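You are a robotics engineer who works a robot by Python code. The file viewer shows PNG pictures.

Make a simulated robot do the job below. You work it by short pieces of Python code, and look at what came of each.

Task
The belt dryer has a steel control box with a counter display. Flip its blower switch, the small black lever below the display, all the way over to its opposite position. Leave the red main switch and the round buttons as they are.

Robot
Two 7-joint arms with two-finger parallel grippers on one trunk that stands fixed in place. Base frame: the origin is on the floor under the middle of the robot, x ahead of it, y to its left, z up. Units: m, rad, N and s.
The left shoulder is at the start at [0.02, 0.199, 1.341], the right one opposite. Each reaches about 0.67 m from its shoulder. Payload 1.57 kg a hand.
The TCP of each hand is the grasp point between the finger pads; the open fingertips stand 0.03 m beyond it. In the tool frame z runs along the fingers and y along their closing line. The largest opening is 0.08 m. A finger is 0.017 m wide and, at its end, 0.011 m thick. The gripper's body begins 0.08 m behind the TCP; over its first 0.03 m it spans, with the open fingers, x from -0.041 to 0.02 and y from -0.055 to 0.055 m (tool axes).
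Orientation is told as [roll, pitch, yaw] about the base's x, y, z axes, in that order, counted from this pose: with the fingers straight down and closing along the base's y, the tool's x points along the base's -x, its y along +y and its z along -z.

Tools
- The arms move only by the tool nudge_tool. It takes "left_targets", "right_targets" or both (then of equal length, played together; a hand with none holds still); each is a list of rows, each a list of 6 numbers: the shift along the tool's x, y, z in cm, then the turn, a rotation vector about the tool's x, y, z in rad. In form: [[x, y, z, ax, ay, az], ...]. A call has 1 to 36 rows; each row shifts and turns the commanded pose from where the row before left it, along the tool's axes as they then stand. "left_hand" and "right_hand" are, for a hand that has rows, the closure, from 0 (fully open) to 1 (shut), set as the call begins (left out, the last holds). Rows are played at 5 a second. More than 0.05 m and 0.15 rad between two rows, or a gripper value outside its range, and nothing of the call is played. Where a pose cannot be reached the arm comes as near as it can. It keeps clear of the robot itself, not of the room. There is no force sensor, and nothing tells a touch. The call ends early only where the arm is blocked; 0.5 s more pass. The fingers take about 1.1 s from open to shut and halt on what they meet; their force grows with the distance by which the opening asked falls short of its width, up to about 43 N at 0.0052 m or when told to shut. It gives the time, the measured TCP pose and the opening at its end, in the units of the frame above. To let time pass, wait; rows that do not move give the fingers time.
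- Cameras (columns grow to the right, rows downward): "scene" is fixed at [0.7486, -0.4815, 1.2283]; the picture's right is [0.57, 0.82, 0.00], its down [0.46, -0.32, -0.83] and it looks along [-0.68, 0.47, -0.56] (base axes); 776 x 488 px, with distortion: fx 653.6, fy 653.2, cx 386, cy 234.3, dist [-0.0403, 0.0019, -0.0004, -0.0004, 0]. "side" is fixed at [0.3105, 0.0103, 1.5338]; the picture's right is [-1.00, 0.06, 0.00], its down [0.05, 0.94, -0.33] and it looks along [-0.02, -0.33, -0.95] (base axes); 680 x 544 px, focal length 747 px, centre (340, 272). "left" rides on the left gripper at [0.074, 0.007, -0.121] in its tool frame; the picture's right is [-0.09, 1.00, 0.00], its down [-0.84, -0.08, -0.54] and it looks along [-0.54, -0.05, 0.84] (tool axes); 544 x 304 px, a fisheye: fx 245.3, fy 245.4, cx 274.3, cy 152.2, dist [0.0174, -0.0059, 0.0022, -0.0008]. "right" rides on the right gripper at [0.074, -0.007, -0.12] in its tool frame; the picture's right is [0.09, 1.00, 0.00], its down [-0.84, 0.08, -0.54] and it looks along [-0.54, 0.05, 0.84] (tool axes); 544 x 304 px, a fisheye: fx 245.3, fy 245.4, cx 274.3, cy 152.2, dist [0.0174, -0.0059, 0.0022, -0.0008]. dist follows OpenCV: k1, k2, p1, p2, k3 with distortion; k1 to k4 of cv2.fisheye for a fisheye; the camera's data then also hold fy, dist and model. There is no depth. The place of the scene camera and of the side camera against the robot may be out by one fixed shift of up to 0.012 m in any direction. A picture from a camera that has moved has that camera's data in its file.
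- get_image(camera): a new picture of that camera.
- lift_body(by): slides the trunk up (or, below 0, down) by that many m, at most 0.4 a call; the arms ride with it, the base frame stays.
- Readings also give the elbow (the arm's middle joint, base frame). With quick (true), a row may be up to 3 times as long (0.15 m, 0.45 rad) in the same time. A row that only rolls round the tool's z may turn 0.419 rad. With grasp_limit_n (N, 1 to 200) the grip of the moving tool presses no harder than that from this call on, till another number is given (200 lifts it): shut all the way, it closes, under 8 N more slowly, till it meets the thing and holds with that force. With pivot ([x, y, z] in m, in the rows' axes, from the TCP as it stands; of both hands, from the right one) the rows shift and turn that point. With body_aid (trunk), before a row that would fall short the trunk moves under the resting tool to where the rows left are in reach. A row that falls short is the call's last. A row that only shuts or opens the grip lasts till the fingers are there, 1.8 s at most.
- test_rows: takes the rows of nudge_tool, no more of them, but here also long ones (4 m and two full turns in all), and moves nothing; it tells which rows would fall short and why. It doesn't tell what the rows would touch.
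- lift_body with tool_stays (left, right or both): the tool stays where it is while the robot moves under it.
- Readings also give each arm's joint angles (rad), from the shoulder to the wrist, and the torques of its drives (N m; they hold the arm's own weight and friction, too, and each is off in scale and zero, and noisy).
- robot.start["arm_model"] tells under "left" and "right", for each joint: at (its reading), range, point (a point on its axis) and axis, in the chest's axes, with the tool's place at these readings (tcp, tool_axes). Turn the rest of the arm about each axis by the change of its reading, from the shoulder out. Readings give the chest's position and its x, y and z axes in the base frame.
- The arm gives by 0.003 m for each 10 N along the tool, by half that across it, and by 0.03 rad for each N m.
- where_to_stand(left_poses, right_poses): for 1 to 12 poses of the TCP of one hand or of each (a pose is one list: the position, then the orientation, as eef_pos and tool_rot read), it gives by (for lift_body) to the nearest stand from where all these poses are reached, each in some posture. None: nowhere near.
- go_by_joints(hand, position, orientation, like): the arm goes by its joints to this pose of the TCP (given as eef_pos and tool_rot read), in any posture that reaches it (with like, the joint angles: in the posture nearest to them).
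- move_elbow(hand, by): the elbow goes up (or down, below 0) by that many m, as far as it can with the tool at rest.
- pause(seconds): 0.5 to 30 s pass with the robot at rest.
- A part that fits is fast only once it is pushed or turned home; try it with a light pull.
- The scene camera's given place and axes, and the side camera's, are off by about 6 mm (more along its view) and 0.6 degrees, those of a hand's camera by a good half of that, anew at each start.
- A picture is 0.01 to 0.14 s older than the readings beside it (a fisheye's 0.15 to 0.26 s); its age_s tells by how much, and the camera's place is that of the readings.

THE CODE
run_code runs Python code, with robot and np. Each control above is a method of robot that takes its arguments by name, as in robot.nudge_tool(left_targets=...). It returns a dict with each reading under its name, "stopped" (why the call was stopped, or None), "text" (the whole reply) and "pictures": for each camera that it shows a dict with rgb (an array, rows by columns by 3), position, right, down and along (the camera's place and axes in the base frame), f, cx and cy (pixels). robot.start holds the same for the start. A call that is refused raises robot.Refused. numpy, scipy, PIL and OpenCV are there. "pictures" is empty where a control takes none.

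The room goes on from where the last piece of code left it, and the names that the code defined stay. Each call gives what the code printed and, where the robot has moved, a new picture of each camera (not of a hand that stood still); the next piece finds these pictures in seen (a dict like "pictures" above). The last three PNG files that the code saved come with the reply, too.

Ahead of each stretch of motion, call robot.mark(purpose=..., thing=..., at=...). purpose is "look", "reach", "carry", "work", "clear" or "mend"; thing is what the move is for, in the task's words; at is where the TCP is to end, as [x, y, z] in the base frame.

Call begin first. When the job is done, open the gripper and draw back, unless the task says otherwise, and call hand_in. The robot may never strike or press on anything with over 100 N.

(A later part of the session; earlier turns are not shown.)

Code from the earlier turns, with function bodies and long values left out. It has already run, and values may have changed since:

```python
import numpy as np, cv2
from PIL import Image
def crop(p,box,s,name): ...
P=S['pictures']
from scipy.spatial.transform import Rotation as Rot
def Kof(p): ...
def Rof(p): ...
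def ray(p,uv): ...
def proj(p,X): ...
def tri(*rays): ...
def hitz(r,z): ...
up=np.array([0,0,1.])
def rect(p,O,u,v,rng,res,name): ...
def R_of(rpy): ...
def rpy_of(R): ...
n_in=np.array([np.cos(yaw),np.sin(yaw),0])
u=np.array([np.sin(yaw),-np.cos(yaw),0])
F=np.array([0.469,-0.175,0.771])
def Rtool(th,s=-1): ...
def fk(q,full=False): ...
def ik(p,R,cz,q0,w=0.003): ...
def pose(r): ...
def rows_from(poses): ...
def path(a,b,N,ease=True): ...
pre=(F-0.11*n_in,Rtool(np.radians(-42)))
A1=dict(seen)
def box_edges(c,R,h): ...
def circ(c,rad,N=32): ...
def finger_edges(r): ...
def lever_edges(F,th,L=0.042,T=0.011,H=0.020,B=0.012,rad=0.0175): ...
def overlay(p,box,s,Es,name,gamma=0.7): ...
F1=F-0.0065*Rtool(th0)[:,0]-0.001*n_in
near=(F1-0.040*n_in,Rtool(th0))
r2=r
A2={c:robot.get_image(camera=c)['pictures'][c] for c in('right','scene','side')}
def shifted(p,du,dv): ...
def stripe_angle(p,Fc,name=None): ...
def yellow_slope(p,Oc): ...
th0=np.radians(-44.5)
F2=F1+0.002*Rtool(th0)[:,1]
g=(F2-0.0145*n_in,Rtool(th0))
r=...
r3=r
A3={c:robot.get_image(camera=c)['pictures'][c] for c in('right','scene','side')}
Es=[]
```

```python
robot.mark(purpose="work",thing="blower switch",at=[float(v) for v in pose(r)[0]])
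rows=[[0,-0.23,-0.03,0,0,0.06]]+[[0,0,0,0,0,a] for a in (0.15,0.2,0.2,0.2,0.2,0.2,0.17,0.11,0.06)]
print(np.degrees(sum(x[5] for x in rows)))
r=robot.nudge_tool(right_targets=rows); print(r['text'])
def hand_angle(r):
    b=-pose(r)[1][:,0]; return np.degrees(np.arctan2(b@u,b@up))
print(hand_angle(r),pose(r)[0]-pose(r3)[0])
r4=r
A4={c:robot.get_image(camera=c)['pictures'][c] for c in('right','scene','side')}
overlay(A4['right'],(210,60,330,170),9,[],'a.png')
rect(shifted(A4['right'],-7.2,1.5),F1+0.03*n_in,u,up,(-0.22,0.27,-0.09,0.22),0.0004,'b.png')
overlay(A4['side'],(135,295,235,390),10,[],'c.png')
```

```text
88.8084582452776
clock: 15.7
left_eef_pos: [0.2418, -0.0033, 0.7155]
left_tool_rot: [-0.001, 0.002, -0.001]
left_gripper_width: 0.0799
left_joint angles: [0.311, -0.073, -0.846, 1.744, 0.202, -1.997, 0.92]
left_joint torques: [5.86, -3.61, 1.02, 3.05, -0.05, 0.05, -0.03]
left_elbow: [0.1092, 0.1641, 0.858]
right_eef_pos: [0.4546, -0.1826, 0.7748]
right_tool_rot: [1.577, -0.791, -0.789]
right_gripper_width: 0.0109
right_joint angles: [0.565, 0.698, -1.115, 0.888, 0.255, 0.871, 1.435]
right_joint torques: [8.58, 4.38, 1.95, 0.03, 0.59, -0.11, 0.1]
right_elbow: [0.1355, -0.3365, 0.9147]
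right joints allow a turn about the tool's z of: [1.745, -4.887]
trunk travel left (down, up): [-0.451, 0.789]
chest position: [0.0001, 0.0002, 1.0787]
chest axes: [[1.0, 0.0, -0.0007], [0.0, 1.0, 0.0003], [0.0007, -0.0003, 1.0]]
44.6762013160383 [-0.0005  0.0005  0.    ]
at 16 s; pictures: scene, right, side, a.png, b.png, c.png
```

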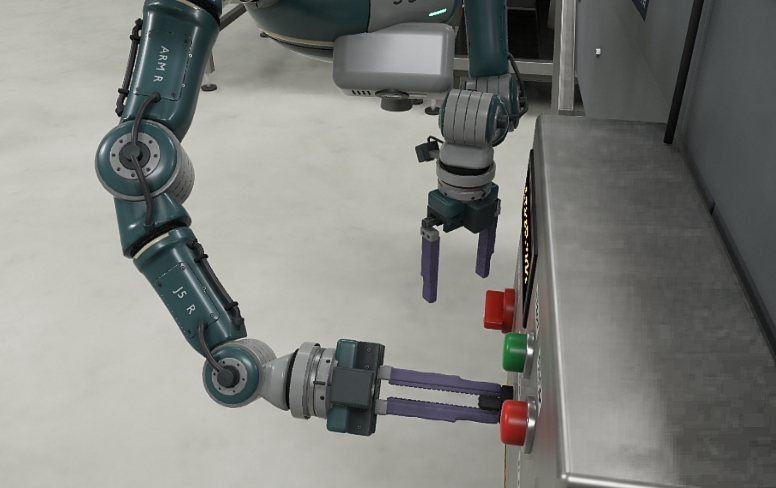

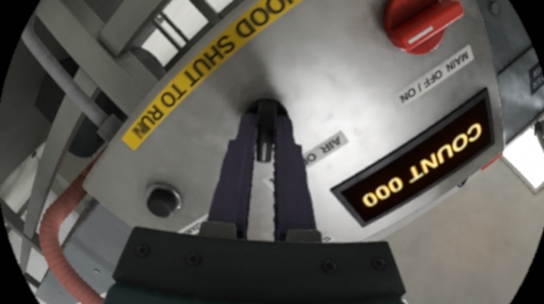

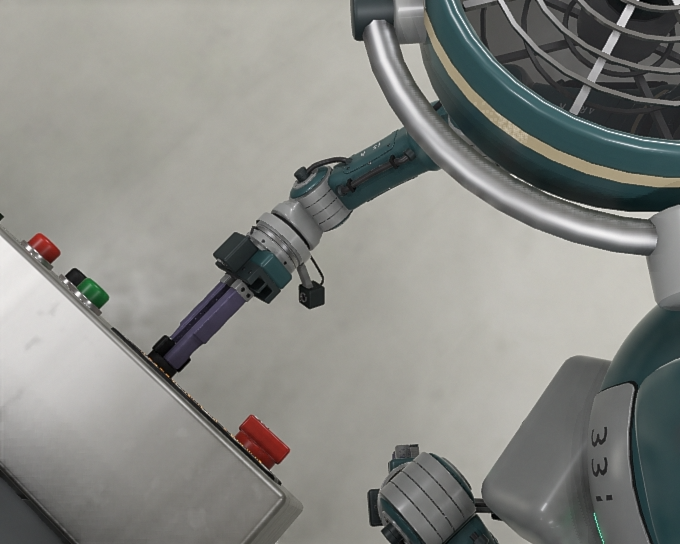

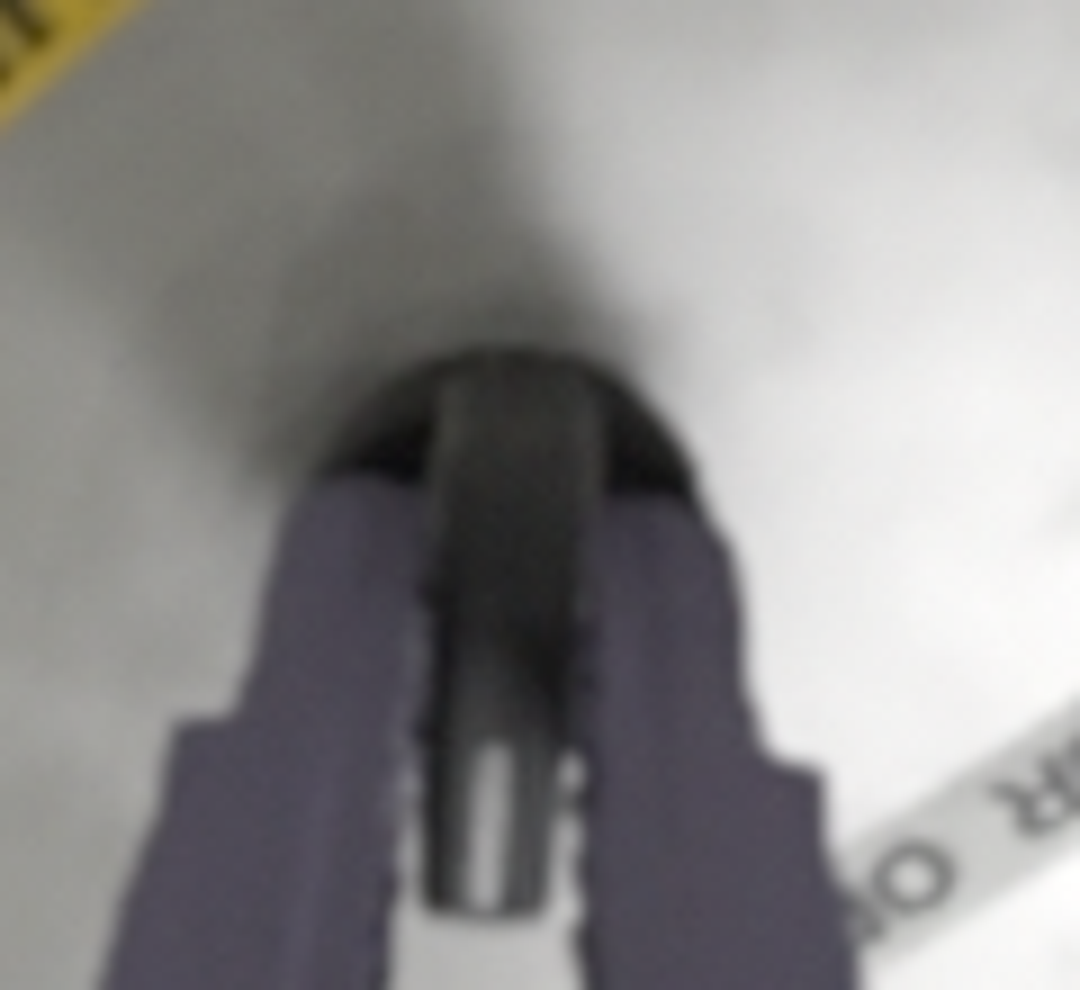

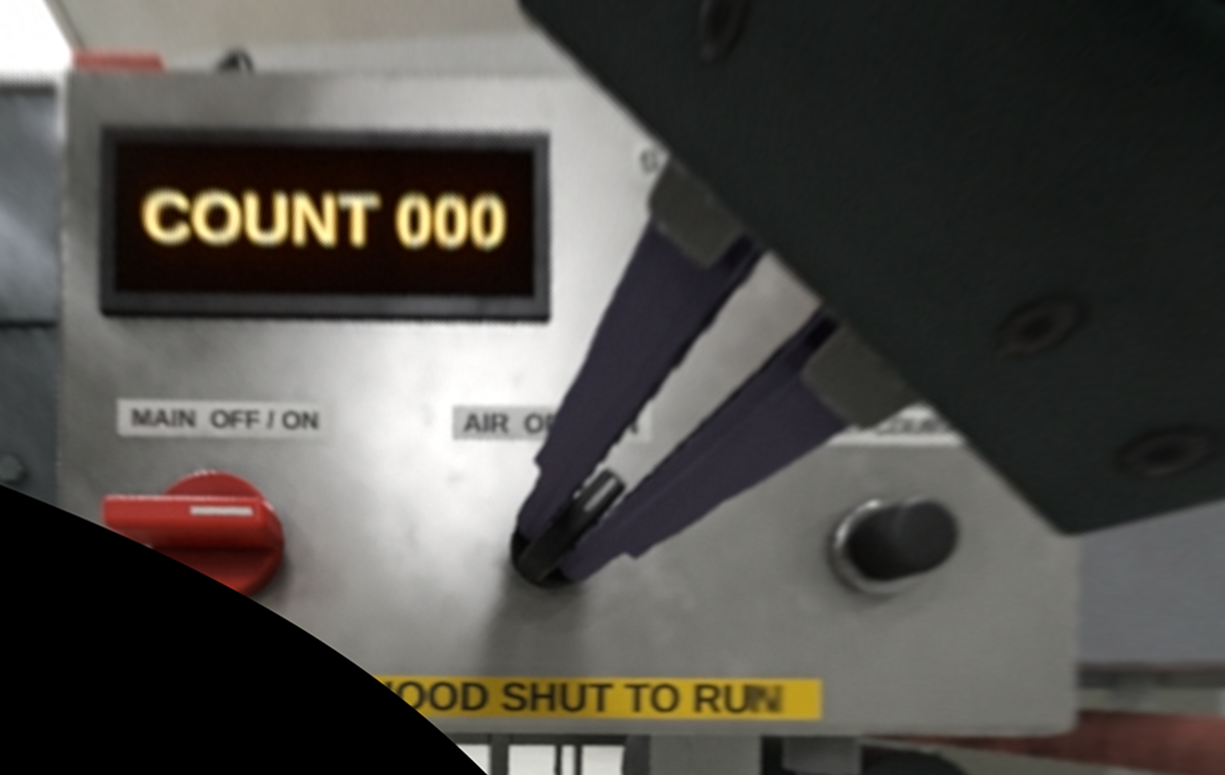

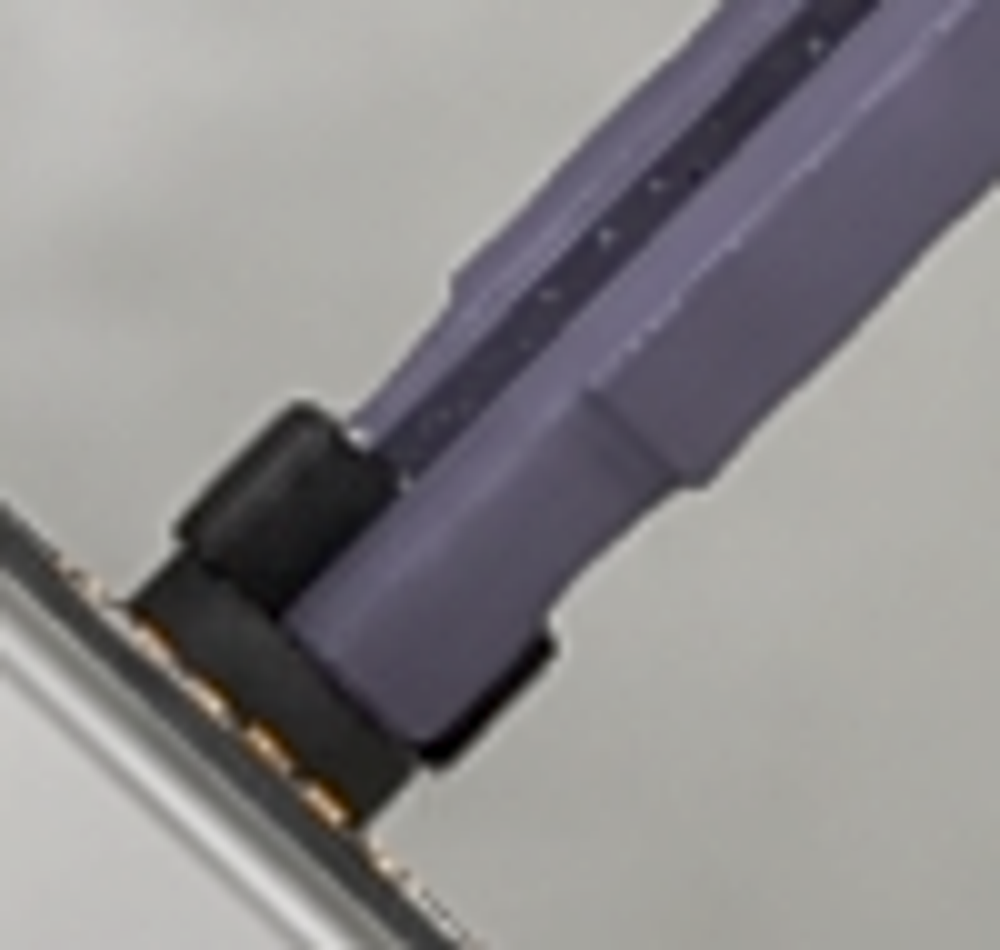

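```python
r=robot.nudge_tool(right_targets=[[0,0,0,0,0,0.03],[0,0,0,0,0,0.03]]); print(r['stopped'],r['right_gripper_width'],r['right_joint torques'])
print(hand_angle(r),pose(r)[0]-pose(r3)[0])
r5=r
A5={c:robot.get_image(camera=c)['pictures'][c] for c in('right','scene','side')}
overlay(A5['right'],(210,60,330,170),9,[],'a.png')
def pair(c,box,s,name,As):
    ims=[Image.fromarray((255*(A[c]['rgb']/255.)**0.7).astype(np.uint8)).crop(box).resize(((box[2]-box[0])*s,(box[3]-box[1])*s),Image.BICUBIC) for A in As]
    Image.fromarray(np.hstack([np.array(i) for i in ims])).save(name)
pair('scene',(465,370,525,430),10,'b.png',[A4,A5])
pair('side',(140,325,200,385),10,'c.png',[A4,A5])
```

```text
None 0.0112 [9.86, 3.7, 2.46, 1.13, 1.15, 0.39, 0.67]
46.62672675201424 [-0.0002  0.0009  0.0003]
at 16 s; pictures: scene, side, a.png, b.png, c.png
```

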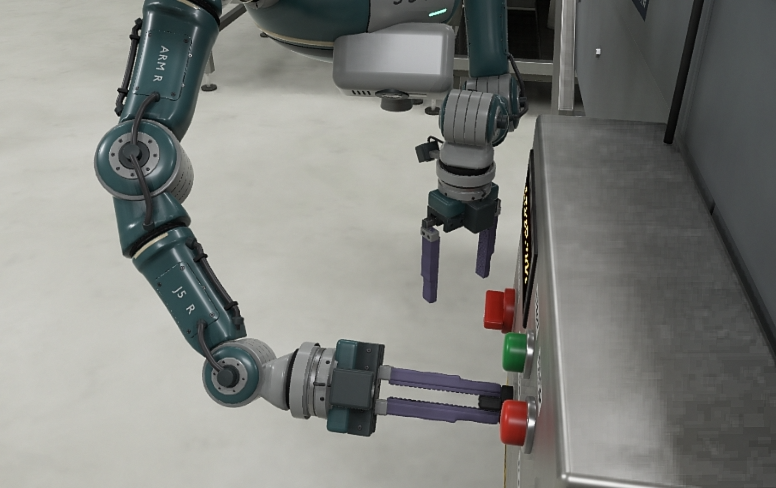

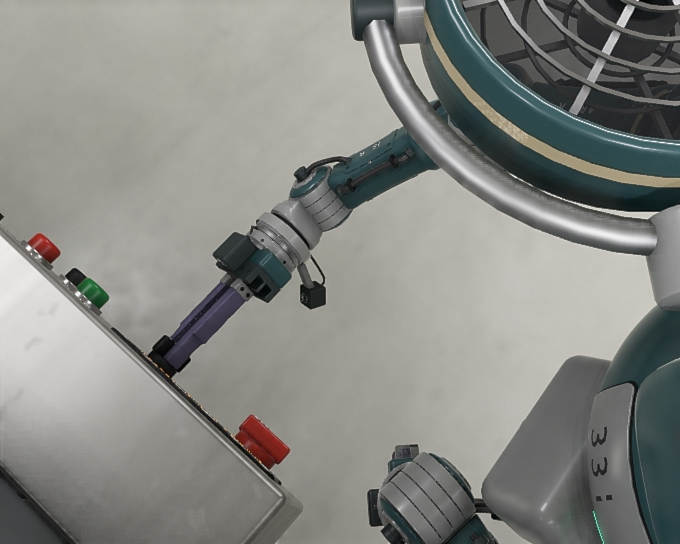

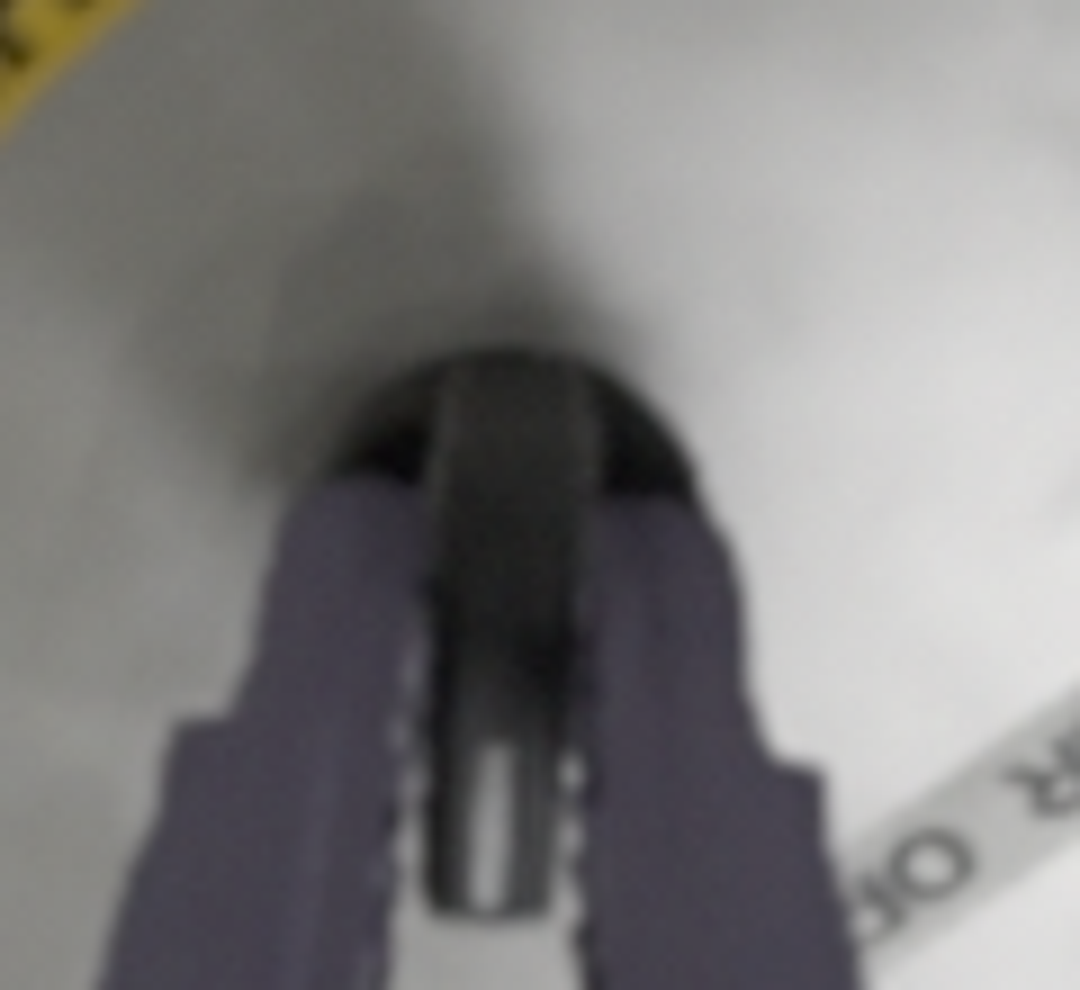

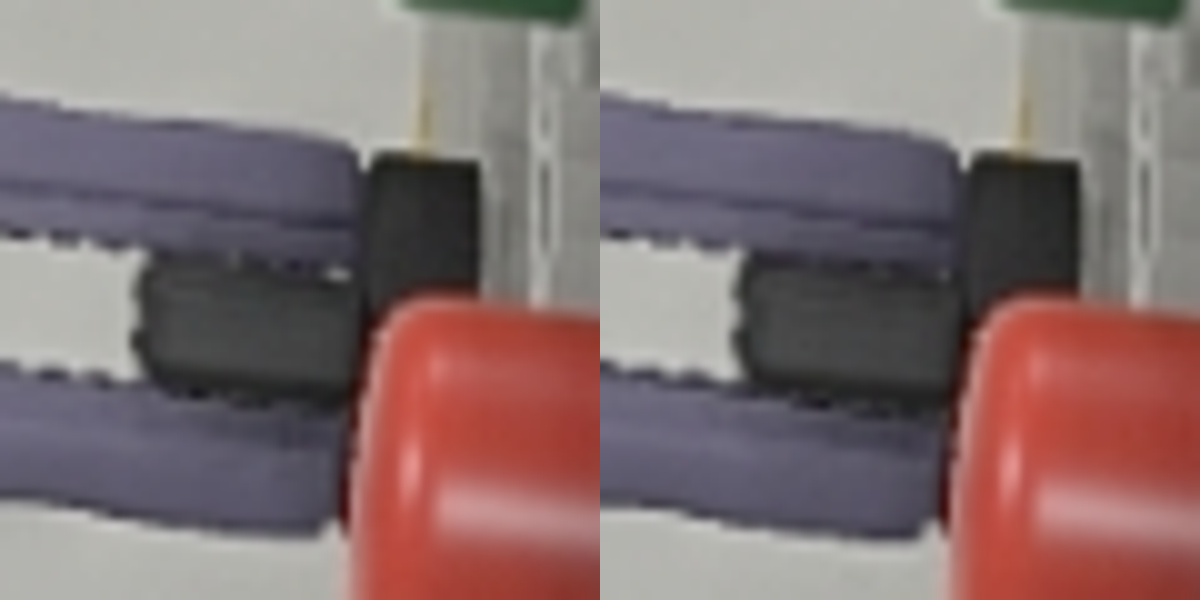

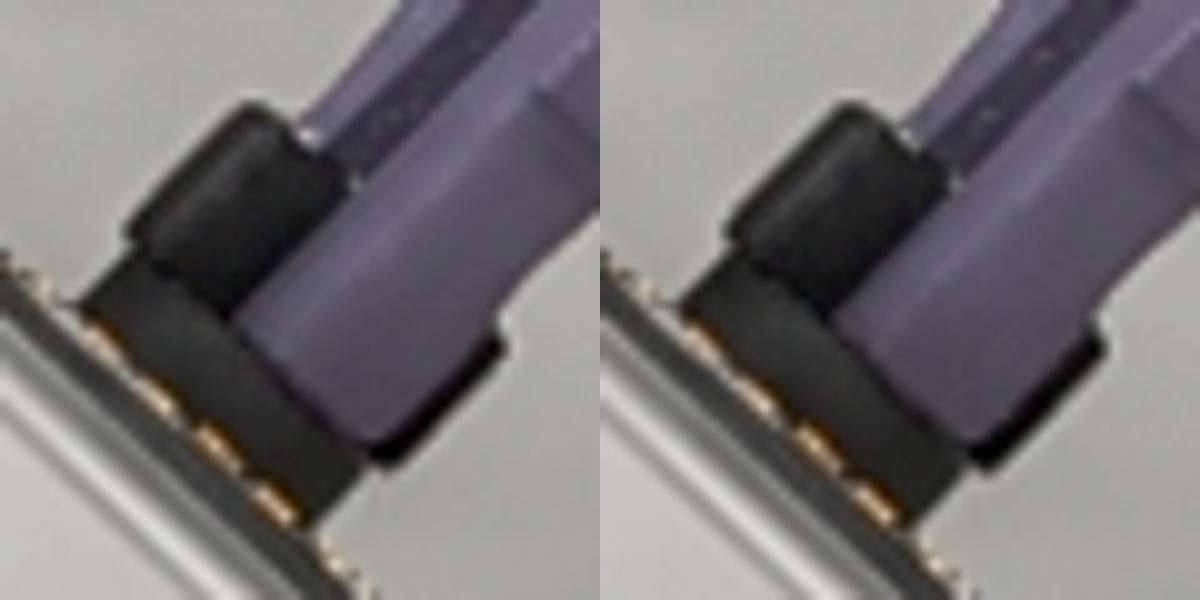

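```python
p,R=pose(r)
robot.mark(purpose="clear",thing="blower switch",at=[float(v) for v in p-0.11*R[:,2]])
r=robot.nudge_tool(right_targets=[[0,0,0,0,0,0]],right_hand=0.6); print(r['stopped'],r['right_gripper_width'])
if r['right_gripper_width']>0.022:
    r=robot.nudge_tool(right_targets=[[0,0,-d,0,0,0] for d in (1.2,2.6,3.4,2.6,1.2)],right_hand=0.0); print(r['text'])
A6={c:robot.get_image(camera=c)['pictures'][c] for c in('right','scene','side')}
rect(shifted(A6['right'],-7.2,1.5),F1+0.03*n_in,u,up,(-0.22,0.27,-0.09,0.22),0.0004,'a.png')
rect(shifted(A6['right'],-7.2,1.5),F1,u,up,(-0.05,0.05,-0.05,0.05),0.000125,'b.png')
pair('scene',(460,270,560,460),5,'c.png',[P,A6])
```

```text
None 0.0325
clock: 18.5
left_eef_pos: [0.2406, -0.0029, 0.7148]
left_tool_rot: [-0.001, 0.0, -0.001]
left_gripper_width: 0.0799
left_joint angles: [0.311, -0.073, -0.846, 1.744, 0.202, -1.997, 0.92]
left_joint torques: [5.51, -4.04, 0.93, 3.29, -0.11, -0.02, 0.0]
left_elbow: [0.1092, 0.1641, 0.858]
right_eef_pos: [0.3772, -0.2619, 0.7755]
right_tool_rot: [1.573, -0.735, -0.775]
right_gripper_width: 0.0803
right_joint angles: [0.333, 0.981, -1.063, 1.035, 0.34, 1.072, 1.442]
right_joint torques: [6.12, 4.85, 1.97, 0.51, 0.35, 0.61, 0.01]
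right_elbow: [0.0808, -0.3854, 0.9375]
right joints allow a turn about the tool's z of: [1.745, -4.887]
trunk travel left (down, up): [-0.451, 0.789]
chest position: [-0.0001, -0.0012, 1.0788]
chest axes: [[1.0, 0.0, -0.0001], [0.0, 1.0, -0.0001], [0.0001, 0.0001, 1.0]]
at 19 s; pictures: scene, right, side, a.png, b.png, c.png
```

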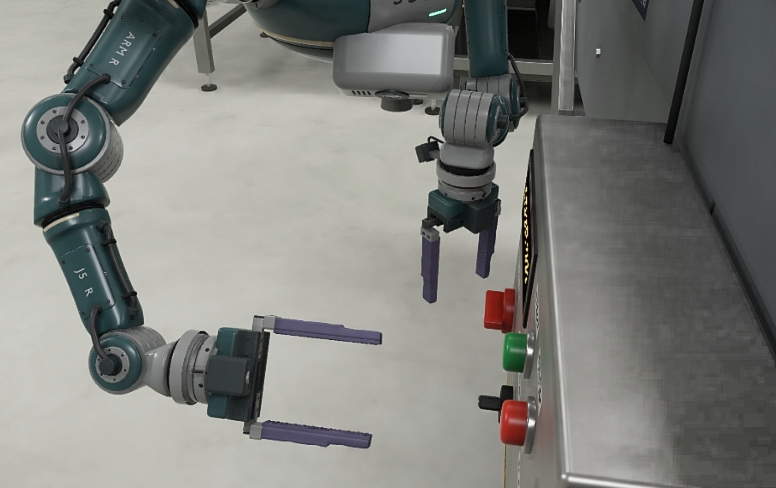

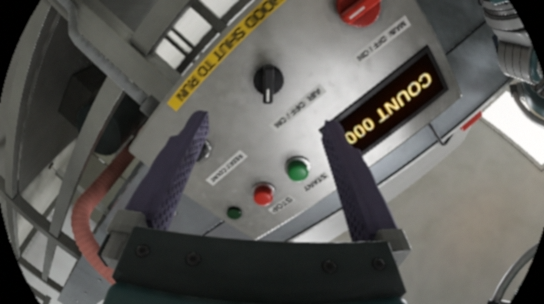

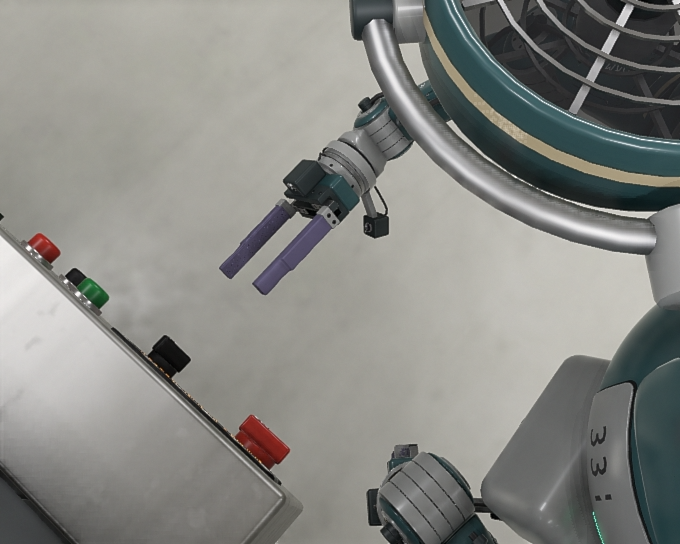

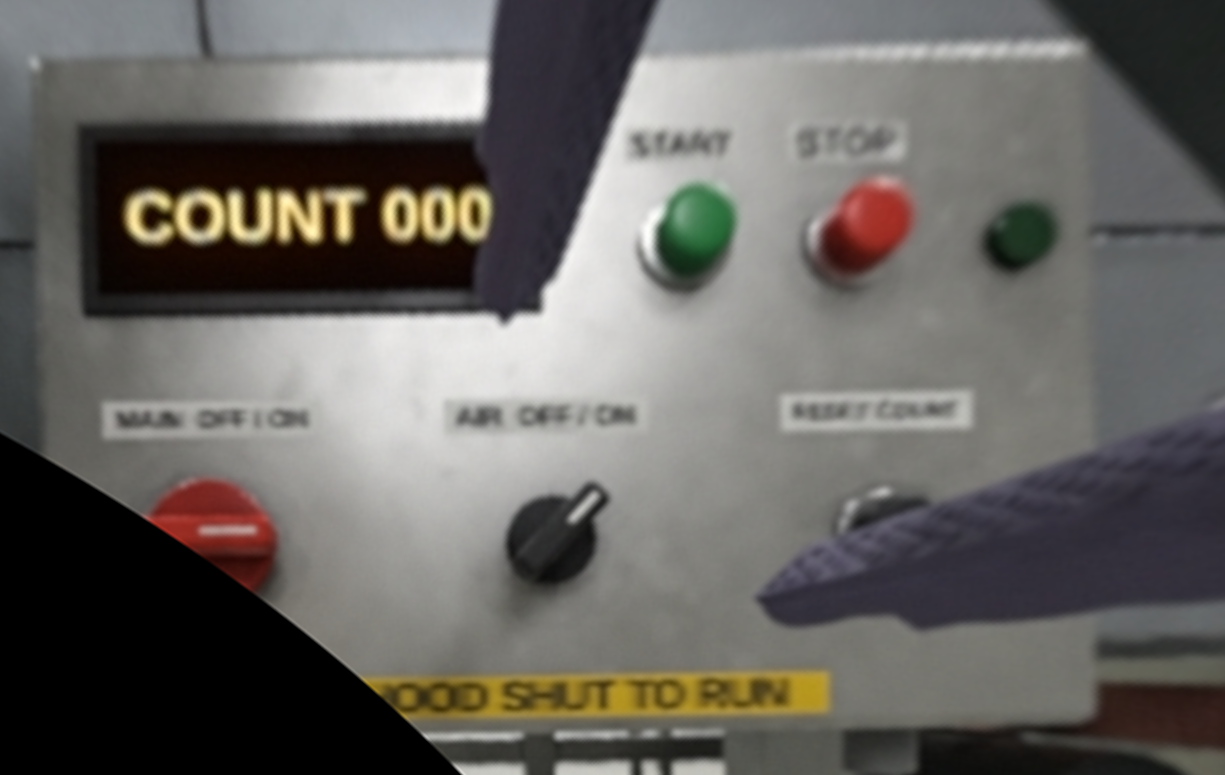

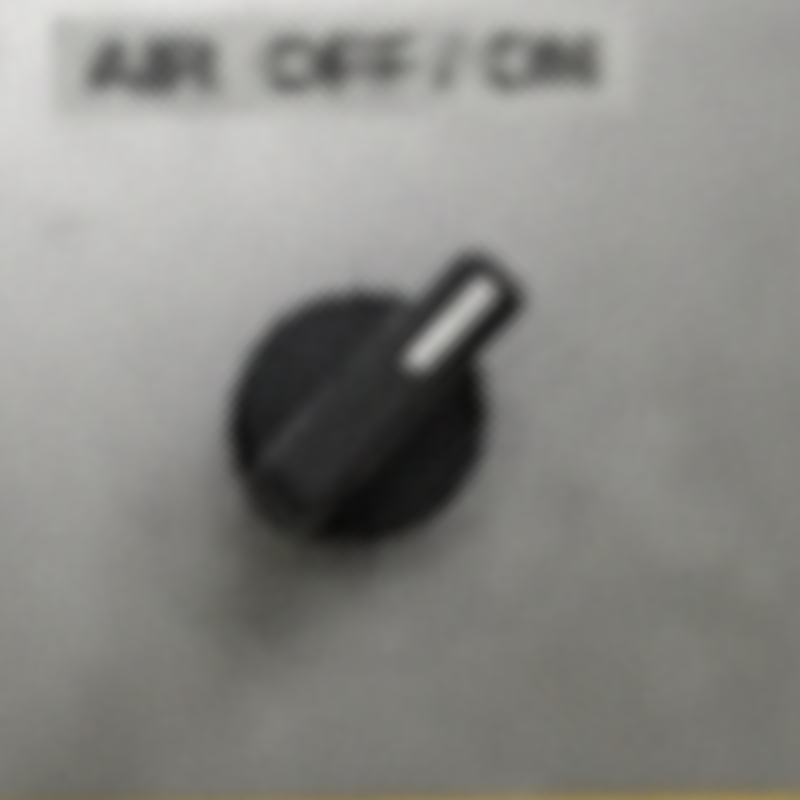

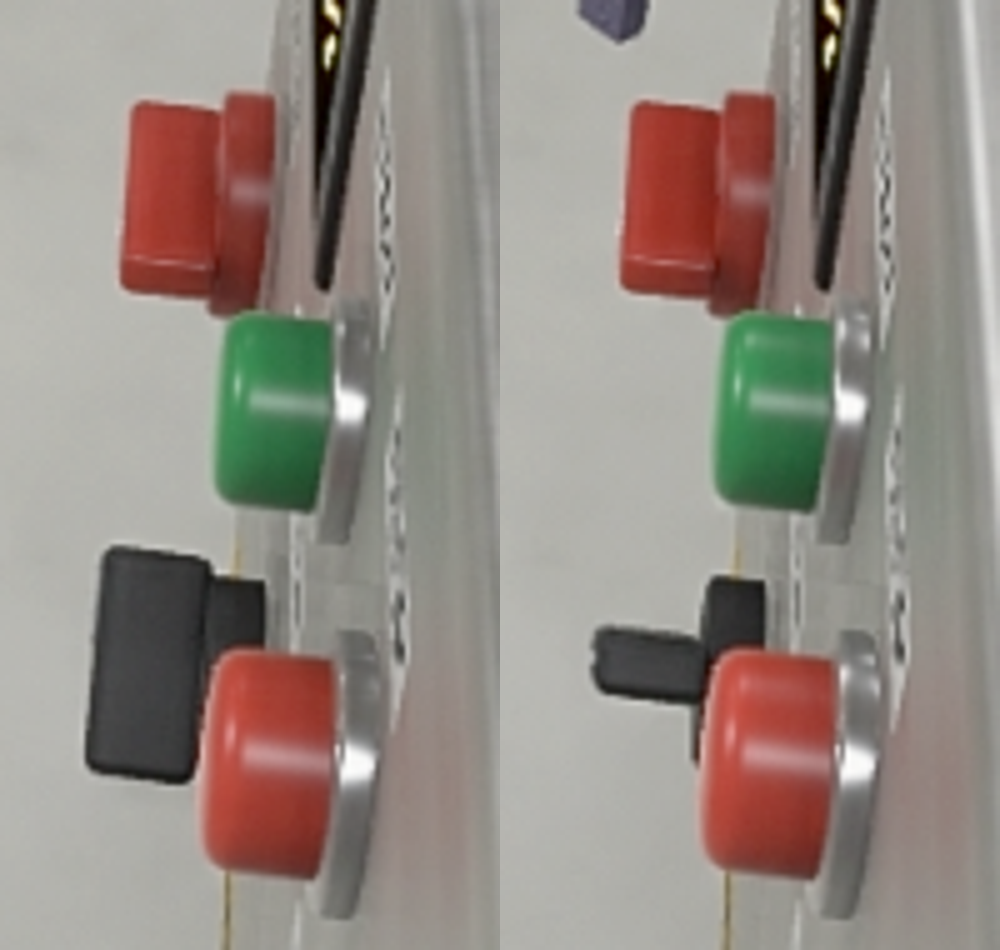

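Request:
hand_in()

```text
Handed in.
```

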